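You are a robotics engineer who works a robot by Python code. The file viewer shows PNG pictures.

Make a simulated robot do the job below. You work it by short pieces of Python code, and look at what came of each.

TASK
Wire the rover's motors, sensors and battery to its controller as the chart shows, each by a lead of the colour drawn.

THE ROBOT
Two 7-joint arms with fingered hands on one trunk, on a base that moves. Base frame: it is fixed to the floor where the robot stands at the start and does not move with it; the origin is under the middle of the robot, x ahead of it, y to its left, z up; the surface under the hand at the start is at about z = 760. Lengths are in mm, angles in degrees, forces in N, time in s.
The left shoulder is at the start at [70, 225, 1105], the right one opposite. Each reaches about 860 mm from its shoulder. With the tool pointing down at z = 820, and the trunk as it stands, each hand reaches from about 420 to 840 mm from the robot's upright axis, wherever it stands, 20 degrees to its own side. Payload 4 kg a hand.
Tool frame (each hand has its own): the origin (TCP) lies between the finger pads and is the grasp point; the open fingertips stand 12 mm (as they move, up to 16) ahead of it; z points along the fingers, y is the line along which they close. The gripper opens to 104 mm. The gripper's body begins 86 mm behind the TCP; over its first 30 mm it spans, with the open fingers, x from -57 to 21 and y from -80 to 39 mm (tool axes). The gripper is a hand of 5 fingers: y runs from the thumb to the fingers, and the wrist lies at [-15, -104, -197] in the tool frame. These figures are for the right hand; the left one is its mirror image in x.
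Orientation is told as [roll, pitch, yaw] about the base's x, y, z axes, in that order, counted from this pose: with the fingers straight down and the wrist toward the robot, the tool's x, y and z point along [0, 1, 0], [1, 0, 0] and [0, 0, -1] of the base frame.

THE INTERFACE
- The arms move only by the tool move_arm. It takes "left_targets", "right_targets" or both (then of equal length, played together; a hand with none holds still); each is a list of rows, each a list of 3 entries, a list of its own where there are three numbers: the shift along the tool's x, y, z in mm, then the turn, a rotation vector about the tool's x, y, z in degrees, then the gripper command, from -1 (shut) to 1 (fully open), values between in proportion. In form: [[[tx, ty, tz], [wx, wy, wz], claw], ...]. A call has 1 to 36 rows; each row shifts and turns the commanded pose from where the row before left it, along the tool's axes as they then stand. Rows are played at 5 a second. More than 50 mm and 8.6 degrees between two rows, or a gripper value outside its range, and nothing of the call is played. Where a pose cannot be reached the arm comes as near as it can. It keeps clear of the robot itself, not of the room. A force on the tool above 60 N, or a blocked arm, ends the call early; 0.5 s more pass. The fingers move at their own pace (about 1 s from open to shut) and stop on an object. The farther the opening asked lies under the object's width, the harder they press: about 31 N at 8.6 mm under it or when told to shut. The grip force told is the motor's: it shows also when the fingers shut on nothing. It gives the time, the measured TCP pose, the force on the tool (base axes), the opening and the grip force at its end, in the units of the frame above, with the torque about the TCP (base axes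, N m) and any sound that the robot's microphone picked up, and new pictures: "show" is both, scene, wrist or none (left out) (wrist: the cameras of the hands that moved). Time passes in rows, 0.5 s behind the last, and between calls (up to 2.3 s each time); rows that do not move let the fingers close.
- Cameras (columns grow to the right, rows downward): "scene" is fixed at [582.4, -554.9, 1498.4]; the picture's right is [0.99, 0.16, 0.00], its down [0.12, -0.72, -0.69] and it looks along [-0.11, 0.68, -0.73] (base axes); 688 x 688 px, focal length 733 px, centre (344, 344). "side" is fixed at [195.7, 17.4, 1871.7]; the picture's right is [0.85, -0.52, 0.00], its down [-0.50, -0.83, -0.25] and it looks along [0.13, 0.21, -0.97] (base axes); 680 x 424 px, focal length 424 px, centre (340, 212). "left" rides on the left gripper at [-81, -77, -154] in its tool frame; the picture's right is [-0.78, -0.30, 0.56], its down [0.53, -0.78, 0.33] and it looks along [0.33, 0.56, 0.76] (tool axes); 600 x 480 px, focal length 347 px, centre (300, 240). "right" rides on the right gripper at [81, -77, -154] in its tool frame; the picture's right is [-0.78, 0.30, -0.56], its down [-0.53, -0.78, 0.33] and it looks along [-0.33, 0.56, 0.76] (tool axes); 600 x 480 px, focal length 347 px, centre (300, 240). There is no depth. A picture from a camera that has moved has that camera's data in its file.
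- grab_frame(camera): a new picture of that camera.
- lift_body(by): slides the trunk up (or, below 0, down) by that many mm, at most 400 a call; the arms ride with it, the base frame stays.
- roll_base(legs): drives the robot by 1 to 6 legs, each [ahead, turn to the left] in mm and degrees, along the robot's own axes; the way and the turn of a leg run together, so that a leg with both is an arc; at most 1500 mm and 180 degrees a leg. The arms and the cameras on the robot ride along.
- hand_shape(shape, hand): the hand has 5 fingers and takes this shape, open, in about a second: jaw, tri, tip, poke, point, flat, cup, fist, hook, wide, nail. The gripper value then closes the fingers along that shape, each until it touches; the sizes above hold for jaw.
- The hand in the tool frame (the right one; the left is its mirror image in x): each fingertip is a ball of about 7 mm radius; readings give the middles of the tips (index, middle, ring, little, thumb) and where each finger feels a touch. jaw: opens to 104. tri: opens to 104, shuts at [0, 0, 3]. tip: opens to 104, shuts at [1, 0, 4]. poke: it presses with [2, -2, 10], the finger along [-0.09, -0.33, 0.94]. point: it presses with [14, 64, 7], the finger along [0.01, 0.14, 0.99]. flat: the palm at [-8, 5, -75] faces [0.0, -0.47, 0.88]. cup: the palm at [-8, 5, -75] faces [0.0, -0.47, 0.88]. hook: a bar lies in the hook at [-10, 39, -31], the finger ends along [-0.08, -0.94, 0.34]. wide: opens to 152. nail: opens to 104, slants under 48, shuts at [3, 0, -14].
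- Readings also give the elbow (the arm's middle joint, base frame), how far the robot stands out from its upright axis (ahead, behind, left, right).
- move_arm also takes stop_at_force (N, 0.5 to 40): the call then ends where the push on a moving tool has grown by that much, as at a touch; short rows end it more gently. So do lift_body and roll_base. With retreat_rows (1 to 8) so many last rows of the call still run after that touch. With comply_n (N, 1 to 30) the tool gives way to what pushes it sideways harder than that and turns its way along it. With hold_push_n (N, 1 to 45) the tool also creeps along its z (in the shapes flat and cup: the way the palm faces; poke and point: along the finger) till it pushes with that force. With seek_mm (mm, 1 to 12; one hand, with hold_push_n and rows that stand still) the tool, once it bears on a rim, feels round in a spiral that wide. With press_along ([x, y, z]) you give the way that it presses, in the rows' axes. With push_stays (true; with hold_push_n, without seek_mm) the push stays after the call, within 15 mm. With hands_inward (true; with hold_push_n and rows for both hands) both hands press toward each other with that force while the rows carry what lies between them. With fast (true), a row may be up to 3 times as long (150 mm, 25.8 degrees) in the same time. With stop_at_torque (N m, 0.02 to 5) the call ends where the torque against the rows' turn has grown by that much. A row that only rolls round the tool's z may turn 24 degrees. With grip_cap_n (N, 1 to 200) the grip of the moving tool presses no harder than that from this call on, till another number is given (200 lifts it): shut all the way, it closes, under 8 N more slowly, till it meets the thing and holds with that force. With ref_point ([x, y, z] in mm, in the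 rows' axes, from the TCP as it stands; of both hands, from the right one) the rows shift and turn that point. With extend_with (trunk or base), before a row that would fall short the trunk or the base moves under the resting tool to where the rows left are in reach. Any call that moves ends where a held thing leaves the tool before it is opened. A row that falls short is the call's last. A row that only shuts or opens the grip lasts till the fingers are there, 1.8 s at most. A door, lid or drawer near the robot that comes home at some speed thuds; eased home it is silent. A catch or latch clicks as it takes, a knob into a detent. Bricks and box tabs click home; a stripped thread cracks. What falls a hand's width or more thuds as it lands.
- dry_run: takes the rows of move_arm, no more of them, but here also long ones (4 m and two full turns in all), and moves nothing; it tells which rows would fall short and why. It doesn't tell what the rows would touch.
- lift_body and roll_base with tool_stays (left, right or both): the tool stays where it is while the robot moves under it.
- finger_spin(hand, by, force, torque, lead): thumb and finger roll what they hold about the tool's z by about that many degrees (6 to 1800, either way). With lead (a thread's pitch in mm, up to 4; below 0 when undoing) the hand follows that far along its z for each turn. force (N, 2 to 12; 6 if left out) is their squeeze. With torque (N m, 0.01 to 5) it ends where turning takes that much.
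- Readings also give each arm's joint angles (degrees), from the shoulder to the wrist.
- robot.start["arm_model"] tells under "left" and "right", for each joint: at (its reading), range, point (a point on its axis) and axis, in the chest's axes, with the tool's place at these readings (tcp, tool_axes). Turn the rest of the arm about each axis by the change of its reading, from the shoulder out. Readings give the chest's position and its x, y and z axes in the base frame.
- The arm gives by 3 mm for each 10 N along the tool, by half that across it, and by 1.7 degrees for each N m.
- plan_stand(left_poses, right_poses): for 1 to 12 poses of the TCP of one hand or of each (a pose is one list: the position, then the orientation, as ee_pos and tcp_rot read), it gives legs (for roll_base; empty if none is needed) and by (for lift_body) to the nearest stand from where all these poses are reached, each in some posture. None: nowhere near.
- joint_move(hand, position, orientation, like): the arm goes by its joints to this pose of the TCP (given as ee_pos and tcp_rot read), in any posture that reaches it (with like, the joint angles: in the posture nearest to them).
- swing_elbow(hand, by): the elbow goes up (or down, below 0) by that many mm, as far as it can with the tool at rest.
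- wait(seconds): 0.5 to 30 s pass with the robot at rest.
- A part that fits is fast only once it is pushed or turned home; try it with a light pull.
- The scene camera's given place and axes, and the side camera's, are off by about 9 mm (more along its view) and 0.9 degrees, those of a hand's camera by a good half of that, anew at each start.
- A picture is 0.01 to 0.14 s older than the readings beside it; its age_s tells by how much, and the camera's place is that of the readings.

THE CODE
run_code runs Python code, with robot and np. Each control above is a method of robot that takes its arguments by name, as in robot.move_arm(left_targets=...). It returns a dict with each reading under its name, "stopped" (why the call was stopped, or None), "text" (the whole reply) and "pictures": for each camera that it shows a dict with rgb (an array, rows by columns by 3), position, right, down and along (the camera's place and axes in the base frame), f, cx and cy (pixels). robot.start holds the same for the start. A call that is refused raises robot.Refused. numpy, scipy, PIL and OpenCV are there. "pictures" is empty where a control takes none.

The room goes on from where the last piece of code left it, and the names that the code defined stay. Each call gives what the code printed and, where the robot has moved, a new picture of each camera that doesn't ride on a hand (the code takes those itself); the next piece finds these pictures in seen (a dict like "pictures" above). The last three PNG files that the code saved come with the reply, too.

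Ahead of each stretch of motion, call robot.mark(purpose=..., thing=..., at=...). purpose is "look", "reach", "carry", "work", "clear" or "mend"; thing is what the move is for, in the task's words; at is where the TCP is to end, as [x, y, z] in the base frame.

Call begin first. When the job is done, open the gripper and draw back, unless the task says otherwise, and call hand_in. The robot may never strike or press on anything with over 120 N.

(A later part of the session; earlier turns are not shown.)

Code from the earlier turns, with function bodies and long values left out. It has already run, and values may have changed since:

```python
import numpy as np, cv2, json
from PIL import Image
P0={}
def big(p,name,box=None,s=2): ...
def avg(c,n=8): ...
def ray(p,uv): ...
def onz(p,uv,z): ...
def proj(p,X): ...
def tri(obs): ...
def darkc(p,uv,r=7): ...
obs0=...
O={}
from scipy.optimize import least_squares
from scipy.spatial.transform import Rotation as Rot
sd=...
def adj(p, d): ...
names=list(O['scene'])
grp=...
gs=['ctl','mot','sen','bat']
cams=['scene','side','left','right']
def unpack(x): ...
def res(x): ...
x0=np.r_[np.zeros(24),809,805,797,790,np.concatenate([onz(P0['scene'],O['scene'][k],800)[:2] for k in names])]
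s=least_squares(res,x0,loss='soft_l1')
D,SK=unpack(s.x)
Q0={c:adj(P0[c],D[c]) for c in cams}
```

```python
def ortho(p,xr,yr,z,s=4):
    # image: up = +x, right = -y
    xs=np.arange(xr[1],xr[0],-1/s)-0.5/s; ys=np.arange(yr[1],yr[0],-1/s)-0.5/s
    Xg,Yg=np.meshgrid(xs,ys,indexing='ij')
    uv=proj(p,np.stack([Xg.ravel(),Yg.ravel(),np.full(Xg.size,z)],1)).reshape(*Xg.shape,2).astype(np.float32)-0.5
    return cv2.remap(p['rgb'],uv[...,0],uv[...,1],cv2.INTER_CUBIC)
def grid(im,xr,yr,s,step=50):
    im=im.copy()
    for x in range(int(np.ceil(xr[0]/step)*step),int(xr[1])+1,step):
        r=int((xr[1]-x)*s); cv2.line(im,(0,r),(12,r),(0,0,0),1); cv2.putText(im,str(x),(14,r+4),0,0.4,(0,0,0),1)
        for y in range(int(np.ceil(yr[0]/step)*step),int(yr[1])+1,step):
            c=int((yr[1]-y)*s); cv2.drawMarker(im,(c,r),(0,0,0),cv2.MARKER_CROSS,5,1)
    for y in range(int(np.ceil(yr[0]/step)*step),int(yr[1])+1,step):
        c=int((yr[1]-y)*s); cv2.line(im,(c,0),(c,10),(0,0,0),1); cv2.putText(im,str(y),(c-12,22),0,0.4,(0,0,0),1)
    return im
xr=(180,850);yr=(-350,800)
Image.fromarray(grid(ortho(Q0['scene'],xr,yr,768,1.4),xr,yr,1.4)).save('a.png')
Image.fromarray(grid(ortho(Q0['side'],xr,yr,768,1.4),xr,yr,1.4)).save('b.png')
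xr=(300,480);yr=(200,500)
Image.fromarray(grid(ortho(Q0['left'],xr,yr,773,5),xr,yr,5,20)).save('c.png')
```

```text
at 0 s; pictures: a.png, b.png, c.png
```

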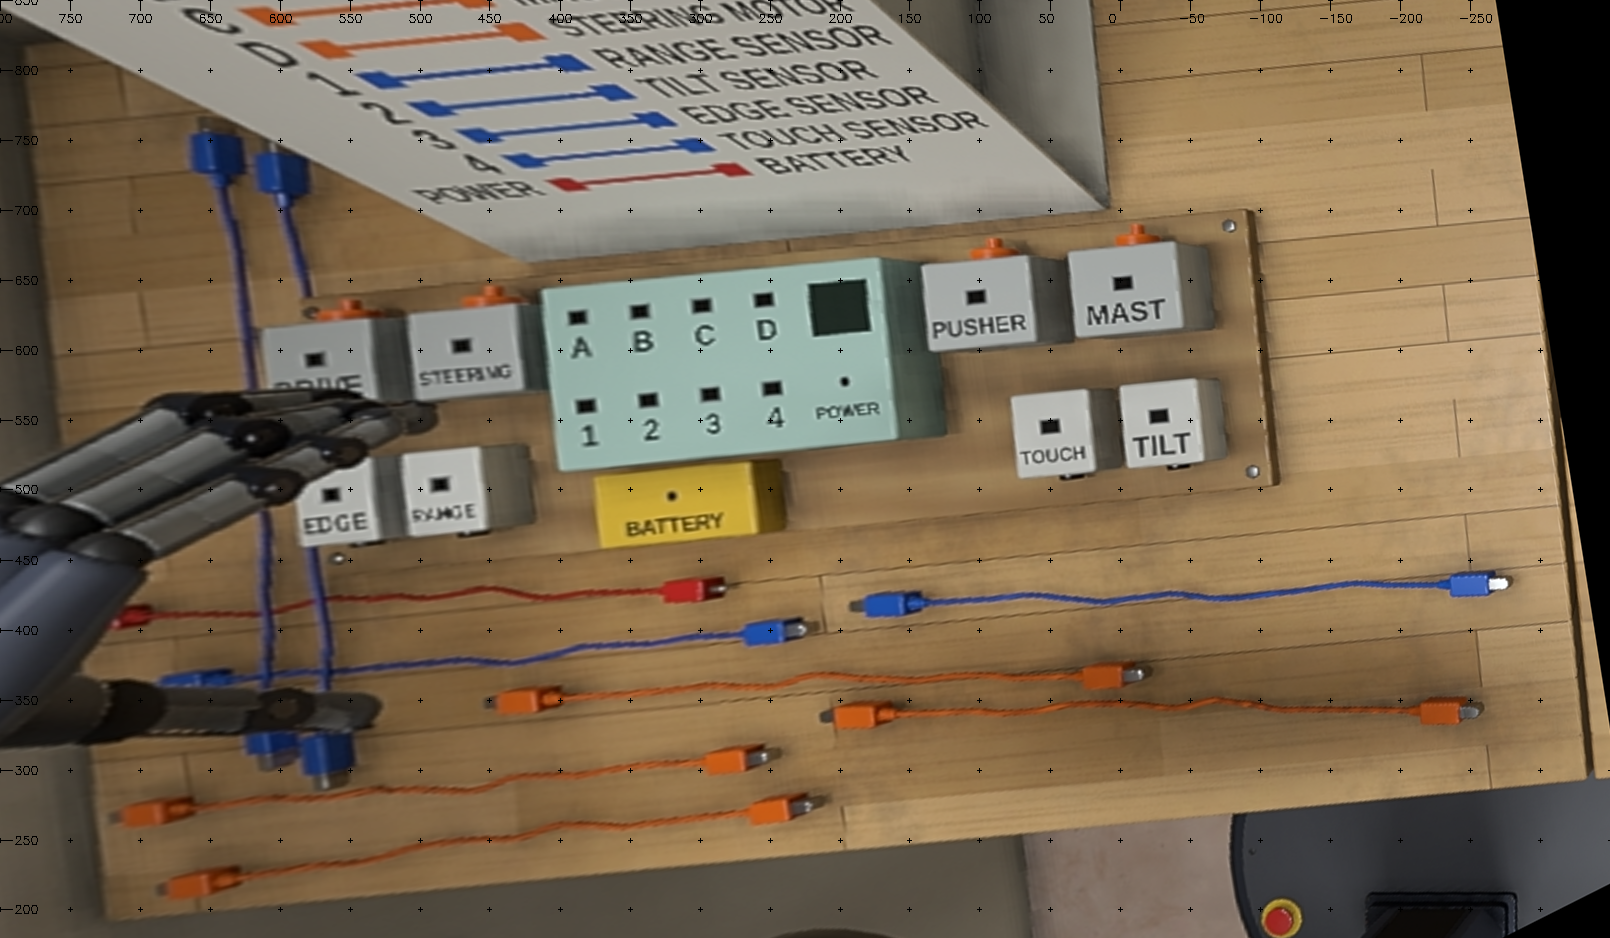

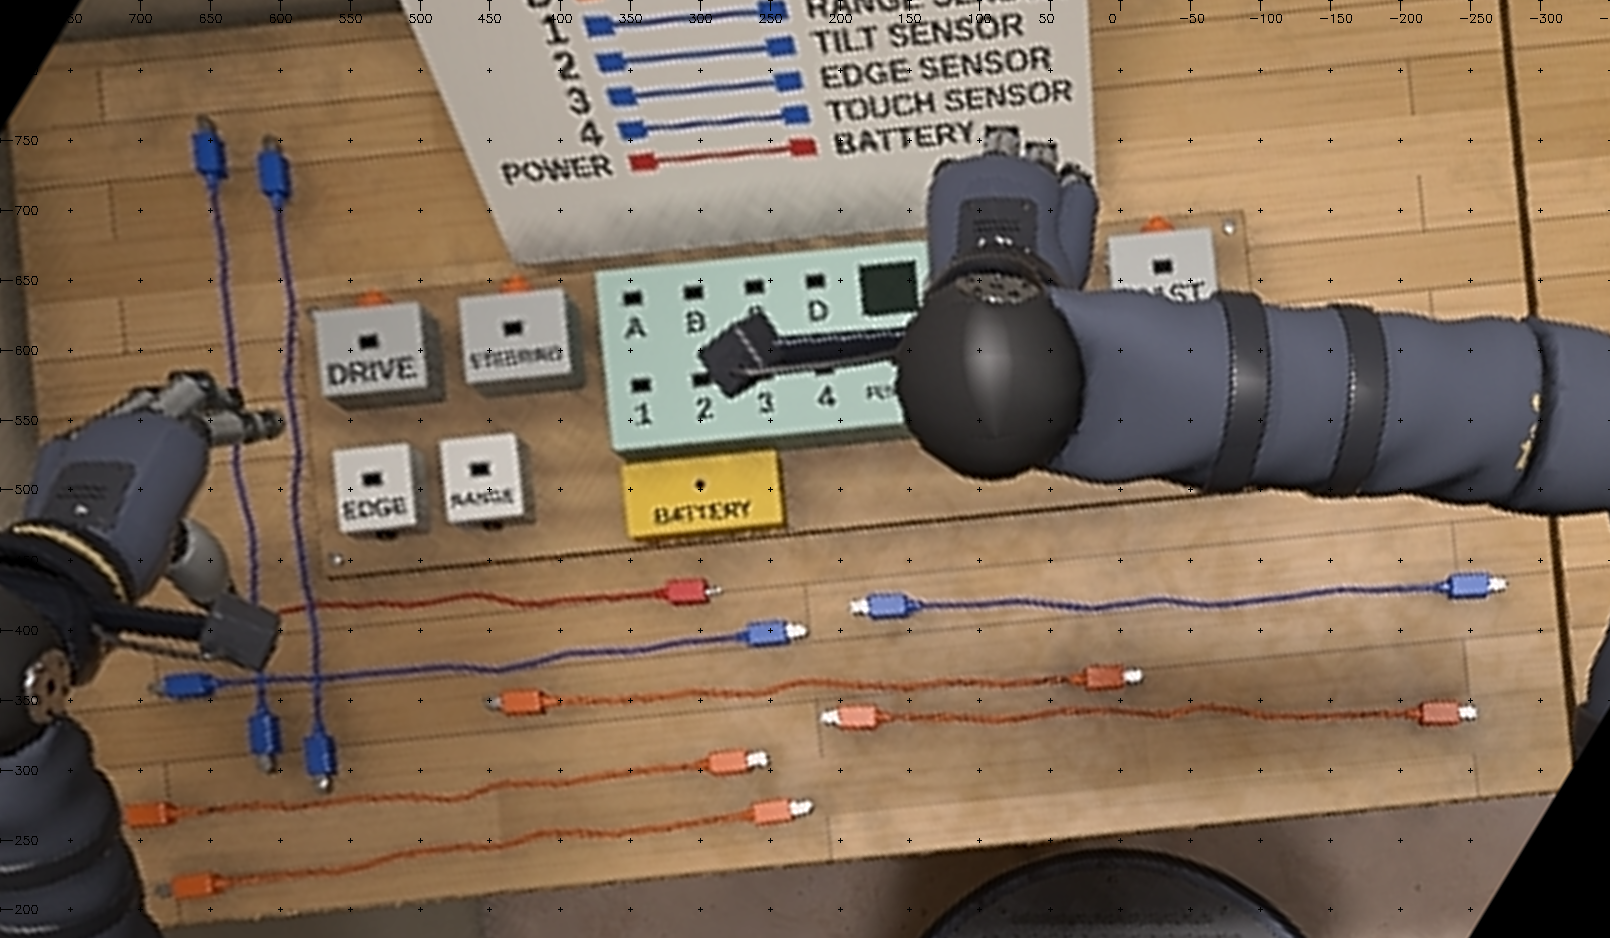

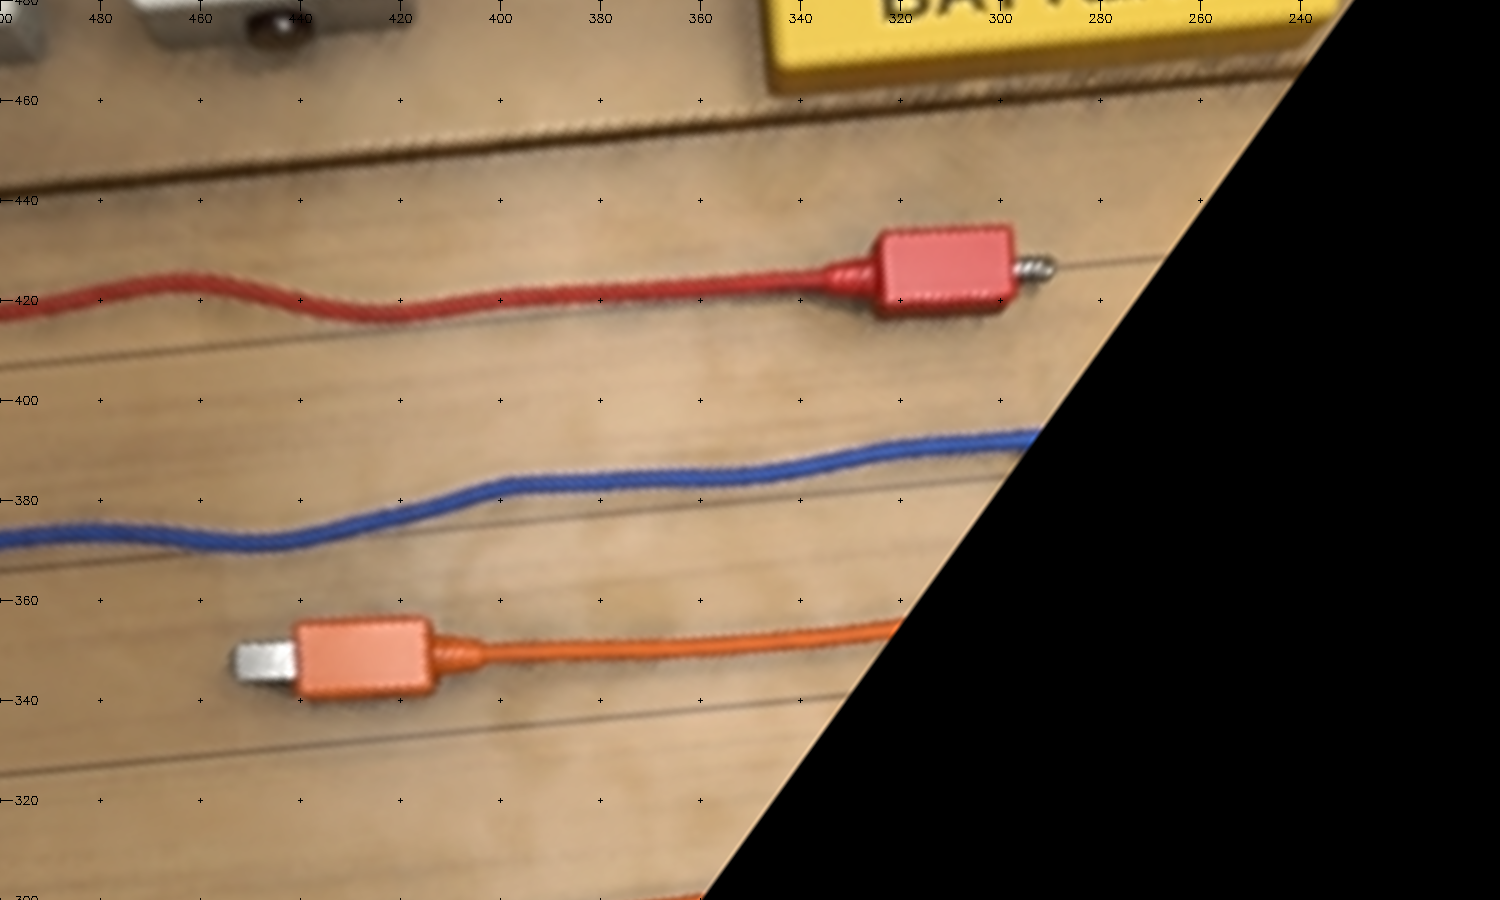

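```python
def crop(p,uv,r,s):
    u,v=int(uv[0]),int(uv[1])
    im=cv2.copyMakeBorder(p['rgb'],200,200,200,200,cv2.BORDER_CONSTANT)
    return cv2.resize(im[v+200-r:v+200+r,u+200-r:u+200+r],None,fx=s,fy=s,interpolation=cv2.INTER_CUBIC)
def sheet(L,name,n=3):
    h=max(a.shape[0] for a in L);w=max(a.shape[1] for a in L)
    R=(len(L)+n-1)//n
    S=np.zeros((R*h,n*w,3),np.uint8)
    for i,a in enumerate(L): S[i//n*h:i//n*h+a.shape[0],i%n*w:i%n*w+a.shape[1]]=a
    Image.fromarray(S).save(name)
L=[crop(P0['scene'],uv,22,11) for uv in [(288,155),(528,162),(243,405),(240,610),(329,258),(161,578)]]
L+=[crop(P0['left'],uv,26,9) for uv in [(490,380),(378,455),(310,440)]]
sheet(L,'a.png')
L=[]
for c,k in [('scene','TILT'),('scene','MAST'),('scene','s4'),('left','RANGE'),('left','s2'),('right','TOUCH'),('scene','POWER'),('left','BATTERY'),('right','POWER')]:
    X=SK[k]; xr=(X[0]-15,X[0]+15);yr=(X[1]-15,X[1]+15)
    L.append(grid(ortho(Q0[c],xr,yr,X[2],14),xr,yr,14,5))
sheet(L,'b.png')
```

```text
at 0 s; pictures: a.png, b.png
```

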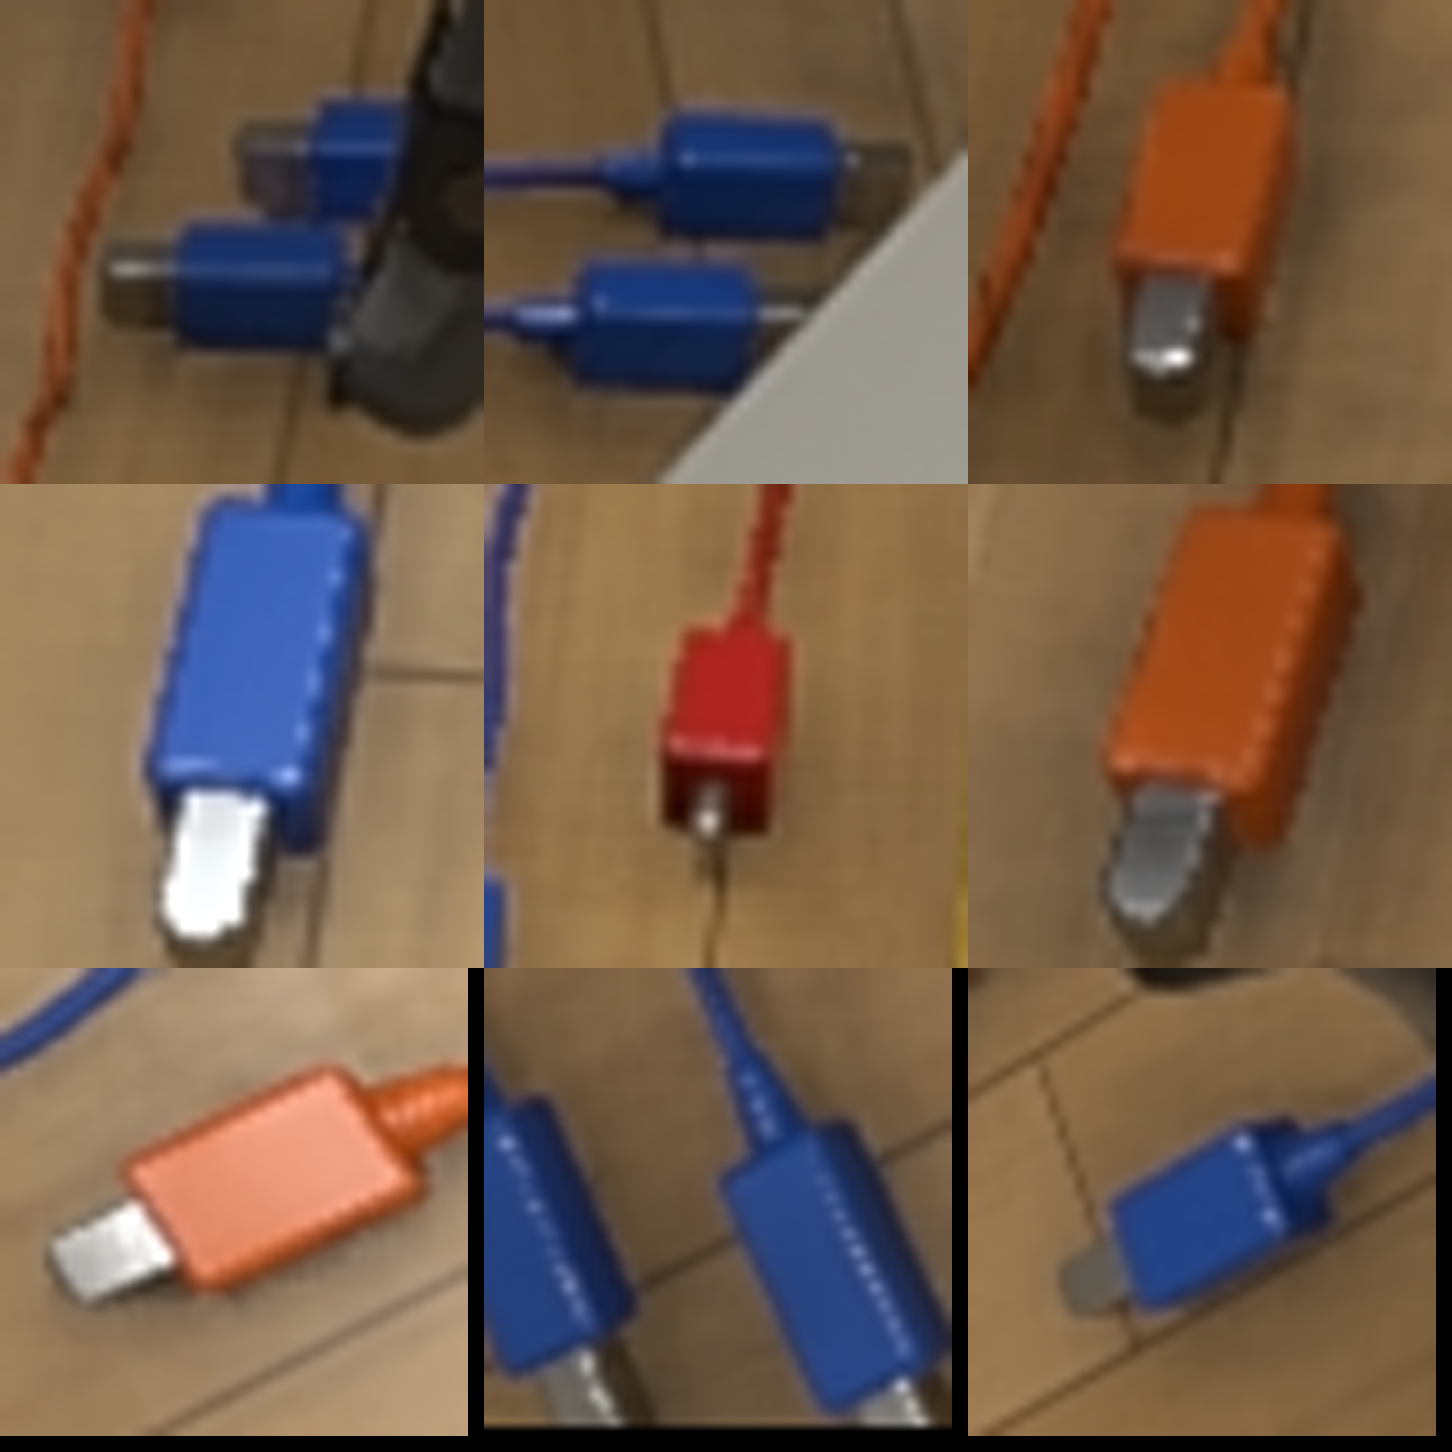

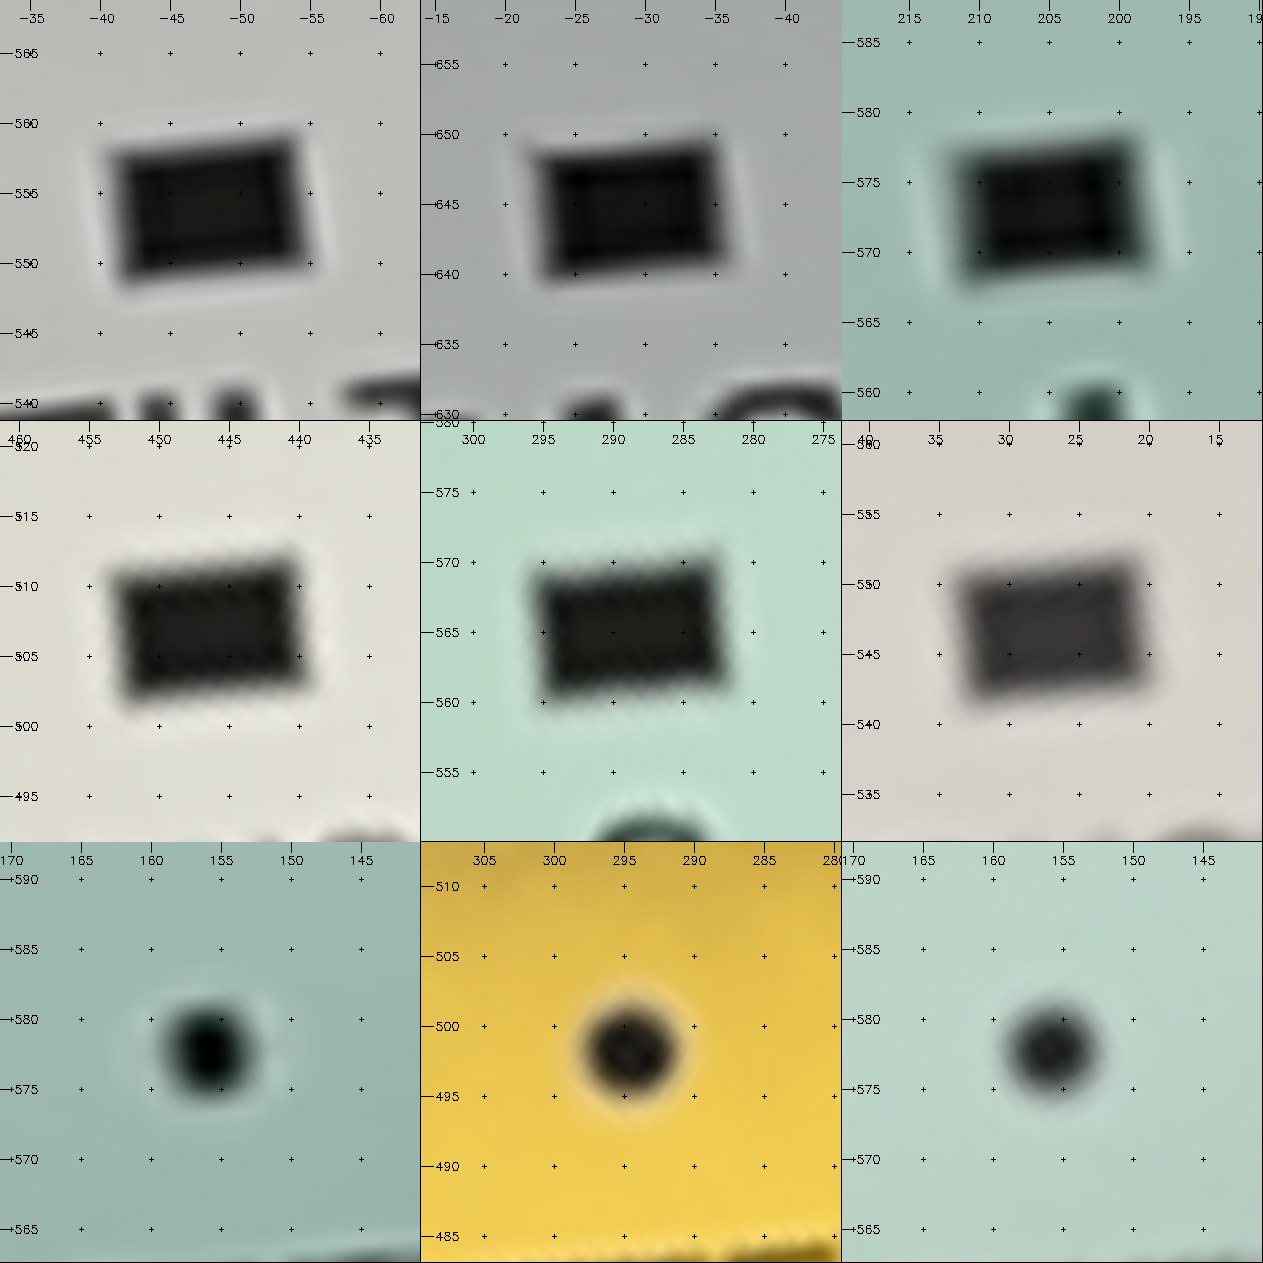

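```python
robot.mark(purpose="reach",thing="plugs of the first lead",at=[502.5,75.7,1089.1])
r=robot.hand_shape(shape='tip',hand='right')
r=robot.hand_shape(shape='tip',hand='left')
print(r['text'])
P1={c:avg(c,4) for c in cams}
big(P1['scene'],'a.png',(230,0,500,230),5)
sheet([cv2.resize(P1[c]['rgb'],None,fx=1.3,fy=1.3) for c in('left','right')],'b.png',2)
S=Q0['scene']
for uv in [(0,349),(168,356)]: print('floor/wall',onz(S,uv,0).round())
for uv in [(247,110),(570,120),(82,665),(688,540)]: print('table',onz(S,uv,760).round())
for uv in [(0,356),(60,325)]: print('floor/wall side',onz(Q0['side'],uv,0).round())
print('chart TL',tri([(S,(621,77)),(Q0['side'],(469,18))]).round(),'BL',tri([(S,(485,227)),(Q0['side'],(404,106))]).round(),'BR',onz(S,(507,433),761).round())
```

```text
t: 1.8
left_ee_pos: [400.9, 469.3, 1046.9]
left_tcp_rot: [0.0, 0.0, 0.0]
left_ft_force: [-0.1, 0.0, 0.3]
left_torque: [0.0, 0.02, 0.04]
left_finger_gap: 103.3
left_finger_force: 0.1
left_shape: tip
left_fingertips: [[-0.5, 57.7, 2.7], [9.1, -3.5, -42.1], [25.4, -7.6, -50.9], [35.8, -8.9, -55.7], [-0.3, -59.2, 1.6]]
left_joint angles: [8.3, 70.7, 37.3, 116.6, 77.8, -103.6, 14.6]
left_elbow: [98.8, 542.5, 1011.9]
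right_ee_pos: [502.4, 75.7, 1089.1]
right_tcp_rot: [0.0, 0.0, 0.0]
right_ft_force: [0.3, 0.1, 0.2]
right_torque: [0.01, 0.01, -0.03]
right_finger_gap: 104.0
right_finger_force: 0.0
right_shape: tip
right_fingertips: [[0.5, 57.9, 2.3], [-8.3, -3.9, -46.6], [-25.3, -7.7, -55.7], [-37.1, -9.2, -62.4], [0.0, -60.0, 1.8]]
right_joint angles: [111.0, 6.5, -81.2, 92.4, -105.7, 97.4, -96.3]
right_elbow: [375.6, -243.4, 1226.8]
trunk travel left (down, up): [-600.0, 340.0]
robot x, y, heading: [2.6, -0.6, -0.0]
stands out: [571.0, 270.0, 609.0, 308.0]
chest position: [-0.4, 0.7, 1104.1]
chest axes: [[1.0, 0.0, -0.0001], [0.0, 1.0, -0.0002], [0.0001, 0.0002, 1.0]]
floor/wall [-575.  678.    0.]
floor/wall [-104.  726.   -0.]
table [190. 737. 760.]
table [821. 801. 760.]
table [ 292. -332.  760.]
table [ 900. -100.  760.]
floor/wall side [-1093.   639.     0.]
floor/wall side [-830.  626.    0.]
chart TL [ 813.  449. 1021.] BL [667. 436. 758.] BR [702.  16. 761.]
at 2 s; pictures: scene, side, a.png, b.png
```

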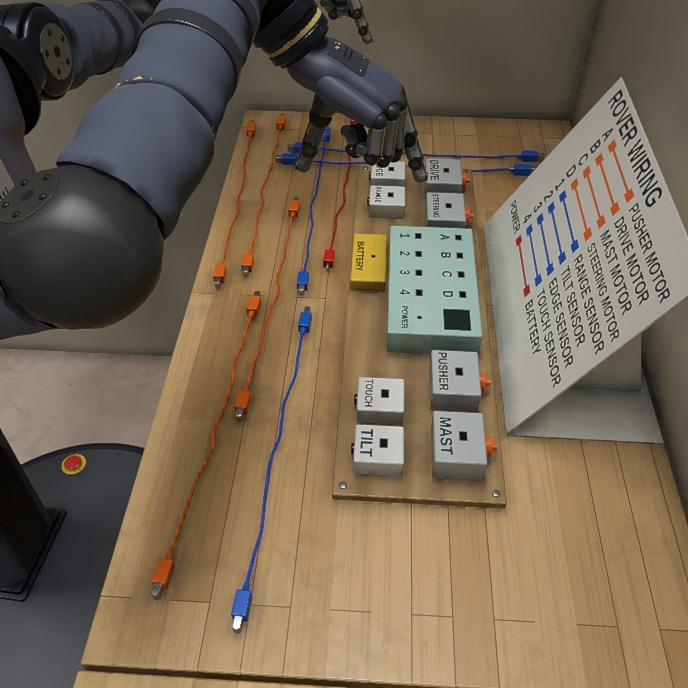

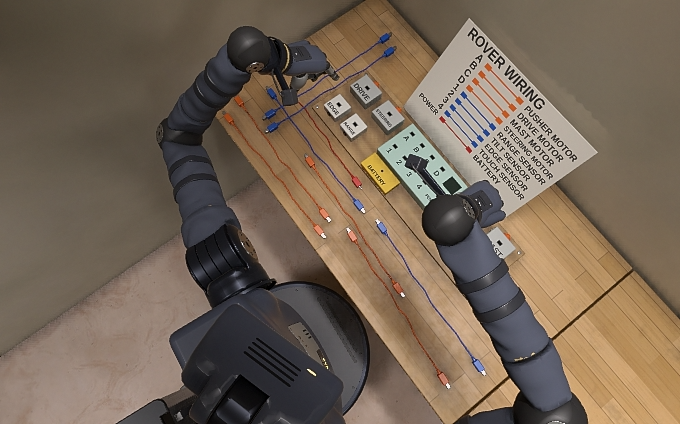

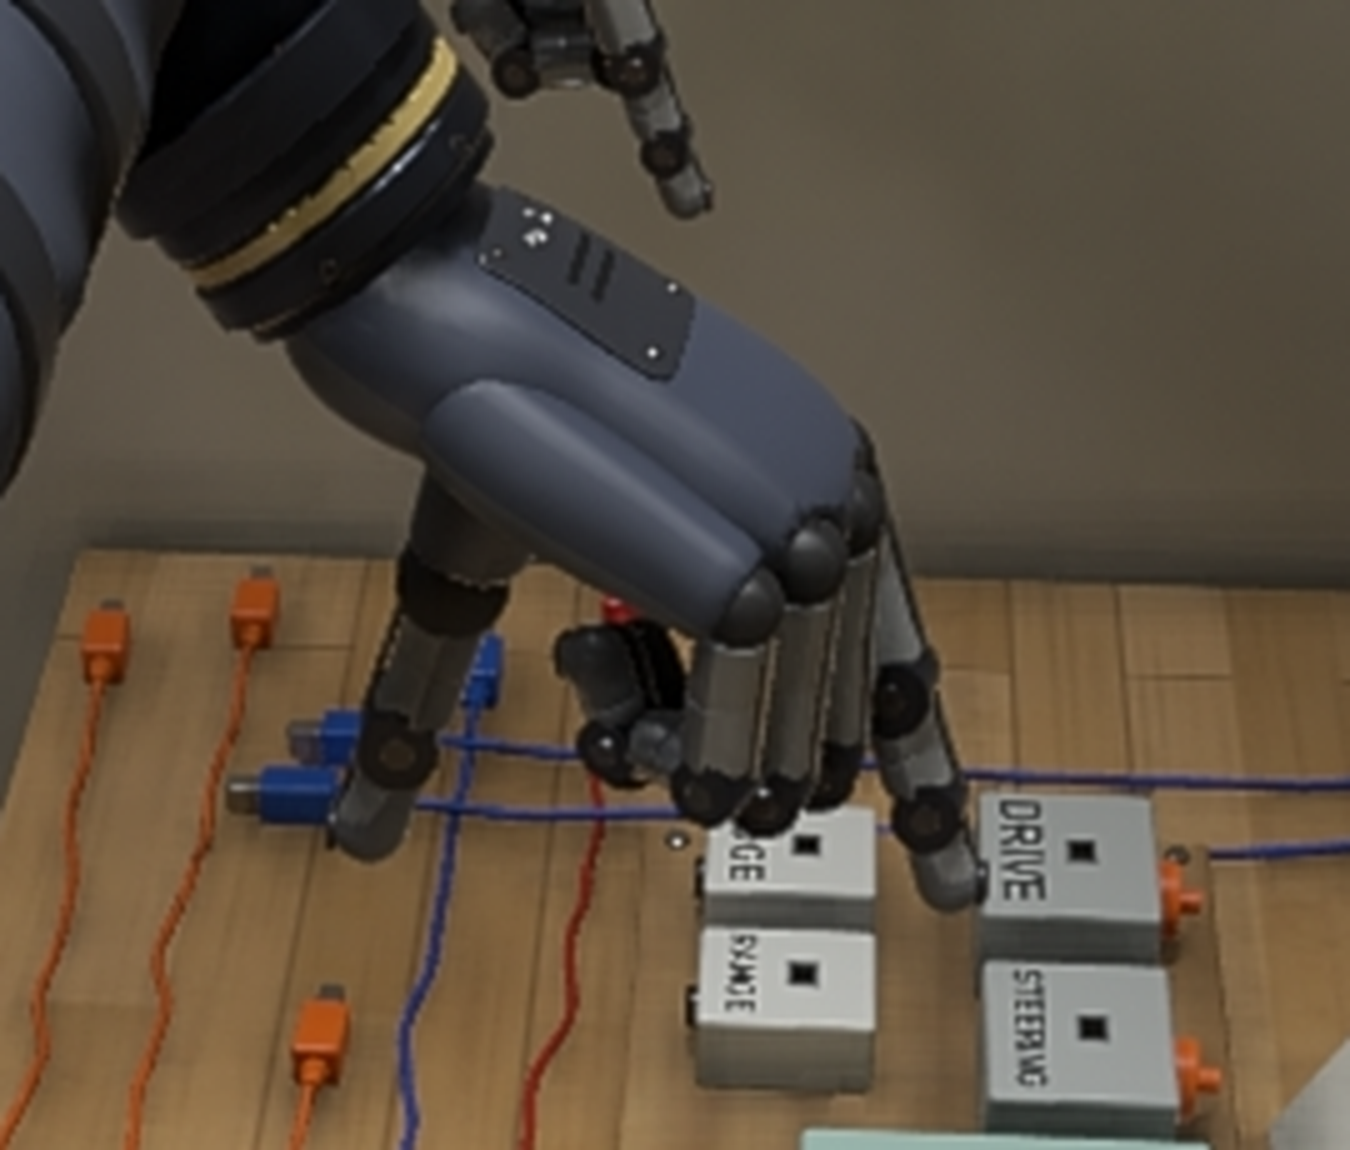

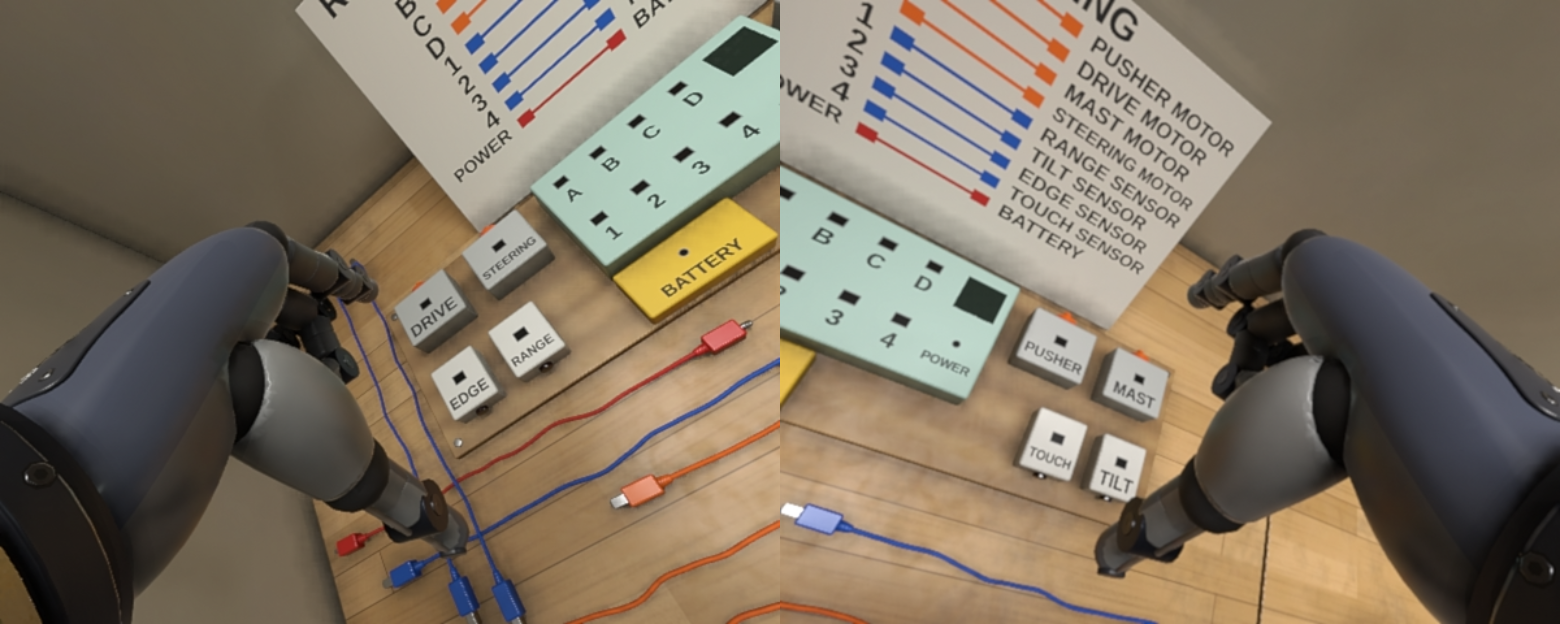

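```python
R0=np.array([[0,1,0],[1,0,0],[0,0,-1.]]).T
def Rof(rpy): return Rot.from_euler('xyz',rpy,degrees=True).as_matrix()@R0
def rpyof(R): return Rot.from_matrix(R@R0.T).as_euler('xyz',degrees=True)
T=np.array(r['right_ee_pos'])
def ontoolx(uv,x):
    d=ray(S,uv); t=(T[1]+x-S['position'][1])/d[1]; return R0.T@(S['position']+t*d-T)
for n,uv,x in [('idx tip',(950,875),0),('thumb tip',(370,825),0),('idx dip',(928,818),0),('idx pip',(900,700),3),('lit pip',(712,795),-43),('ring pip',(768,803),-27),('mid pip',(828,778),-9),('ring dip',(605,750),-26),('lit tip',(585,660),-37),('lit mcp',(748,605),-48),('ring mcp',(815,558),-30),('thumb ip',(398,755),0),('thumb mcp',(450,590),0)]:
    print(n,ontoolx((230+uv[0]/5,uv[1]/5),x).round())
AM=robot.start['arm_model']
def fk(h,q,full=False):
    m=AM[h]; R=np.eye(3); t=np.zeros(3); pts=[];axs=[]
    for i in range(7):
        p=np.array(m['point'][i]);a=np.array(m['axis'][i]);a=a/np.linalg.norm(a)
        pts.append(R@p+t);axs.append(R@a)
        Ri=Rot.from_rotvec(a*np.radians(q[i]-m['at'][i])).as_matrix()
        t=R@(p-Ri@p)+t; R=R@Ri
    P=R@np.array(m['tcp'])+t; Rt=R@np.array(m['tool_axes']).T
    return (P,Rt,np.array(pts),np.array(axs)) if full else (P,Rt)
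print(fk('left',np.zeros(7),True)); print(fk('right',np.zeros(7),True))
import time
```

```text
idx tip [ 0. 61.  7.]
thumb tip [  0. -57.   7.]
idx dip [ 0. 56. -6.]
idx pip [  3.  48. -29.]
lit pip [-43.  17. -34.]
ring pip [-27.  26. -23.]
mid pip [ -9.  36. -18.]
ring dip [-26.  -5. -31.]
lit tip [-37.  -7. -56.]
lit mcp [-48.  23. -76.]
ring mcp [-30.  33. -76.]
thumb ip [  0. -51.  -9.]
thumb mcp [  0. -39. -46.]
(array([  34.81142107,  209.88556999, -860.23700757]), array([[-4.37818113e-06,  7.98758853e-01, -6.01651347e-01],
       [ 1.00000007e+00,  1.47341395e-04,  1.88401614e-04],
       [ 2.39115687e-04, -6.01651429e-01, -7.98758831e-01]]), array([[ 6.98000000e+01,  1.54800000e+02,  1.00000000e-01],
       [ 6.97979887e+01,  2.24800000e+02,  1.00145231e-01],
       [ 6.98244887e+01,  2.24795365e+02, -9.88389233e+01],
       [ 8.99269786e+01,  2.24872060e+02, -3.29839343e+02],
       [ 6.98941276e+01,  2.24843103e+02, -4.29022124e+02],
       [ 7.00115983e+01,  2.24849916e+02, -6.39843105e+02],
       [ 7.00266699e+01,  2.24886950e+02, -6.94823269e+02]]), array([[ 0.00000000e+00, -9.99999980e-01, -1.99999996e-04],
       [ 9.99999972e-01,  2.87325783e-05,  2.36002673e-04],
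       [-2.17242366e-04, -3.34842486e-04,  9.99999920e-01],
       [ 3.02833703e-05, -9.99999965e-01, -2.64661370e-04],
       [-2.30568665e-04, -2.36027122e-04,  9.99999946e-01],
       [ 6.51657056e-05, -9.99999960e-01, -2.73964404e-04],
       [-1.94181148e-04, -2.39596497e-04,  9.99999952e-01]]))
(array([  34.53405869, -209.96842135, -860.58245828]), array([[ 6.21424836e-05,  7.98712125e-01, -6.01713452e-01],
       [ 1.00000004e+00,  7.56159138e-05,  2.03644700e-04],
       [ 2.08188597e-04, -6.01713417e-01, -7.98712045e-01]]), array([[ 6.98000000e+01, -1.55200000e+02,  0.00000000e+00],
       [ 6.98130657e+01, -2.25199996e+02, -1.90285545e-02],
       [ 6.98801192e+01, -2.25262472e+02, -9.90547878e+01],
       [ 8.99091525e+01, -2.25174484e+02, -3.30064160e+02],
       [ 6.98821736e+01, -2.25064707e+02, -4.29297411e+02],
       [ 6.97939183e+01, -2.25030597e+02, -6.40117431e+02],
       [ 6.97967721e+01, -2.24995804e+02, -6.95097599e+02]]), array([[ 0.00000000e+00, -9.99999980e-01, -1.99999996e-04],
       [-9.99999991e-01,  1.33870400e-05, -1.33822697e-04],
       [ 7.25817126e-05,  2.68911523e-04, -9.99999961e-01],
       [ 2.74876164e-05, -9.99999971e-01, -2.39976783e-04],
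       [ 2.33750695e-06,  2.34196491e-04, -9.99999973e-01],
       [-3.90550871e-05, -9.99999970e-01, -2.41796442e-04],
       [ 9.65453553e-05,  2.28952949e-04, -9.99999969e-01]]))
at 2 s; pictures: none, as the robot has not moved
```

```python
ctl=['A','B','C','D']
d=SK['A']-SK['D']; YAW=np.degrees(np.arctan2(-d[0],d[1])); print('yaw',YAW)
Vv=np.array([np.cos(np.radians(YAW)),np.sin(np.radians(YAW)),0]); Ww=np.array([-Vv[1],Vv[0],0]); Zz=np.array([0,0,1.])
for k in names: print(k,np.round([SK[k]@Vv,SK[k]@Ww],2), np.round([(SK[k]-SK['A'])@Vv,(SK[k]-SK['A'])@Ww],2))
L=[crop(P1['left'],(345,400),45,8),crop(P0['scene'],(335,155),30,12),crop(P1['scene'],(335,155),30,12),crop(P0['side'],(290,108),22,16)]
sheet(L,'a.png',2)
```

```text
yaw 5.429753133795119
A [649.99 276.03] [0. 0.]
B [650.01 233.94] [ 2.000e-02 -4.209e+01]
C [650.   191.83] [  0.  -84.2]
D [649.99 149.68] [   0.   -126.36]
s1 [589.89 276.08] [-6.01e+01  4.00e-02]
s2 [589.9  233.96] [-60.09 -42.08]
s3 [589.87 191.86] [-60.12 -84.18]
s4 [589.83 149.68] [ -60.16 -126.36]
POWER [589.84 100.47] [ -60.15 -175.57]
BATTERY [523.81 246.07] [-126.18  -29.97]
PUSHER [638.97  10.27] [ -11.02 -265.76]
MAST [638.94 -89.86] [ -11.05 -365.9 ]
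TOUCH [546.75 -24.85] [-103.24 -300.89]
TILT [546.79 -99.98] [-103.21 -376.01]
STEERING [638.99 361.3 ] [-11.01  85.26]
DRIVE [639.01 461.45] [-10.99 185.41]
RANGE [546.79 396.4 ] [-103.21  120.37]
EDGE [546.79 471.51] [-103.2   195.47]
at 2 s; pictures: a.png
```

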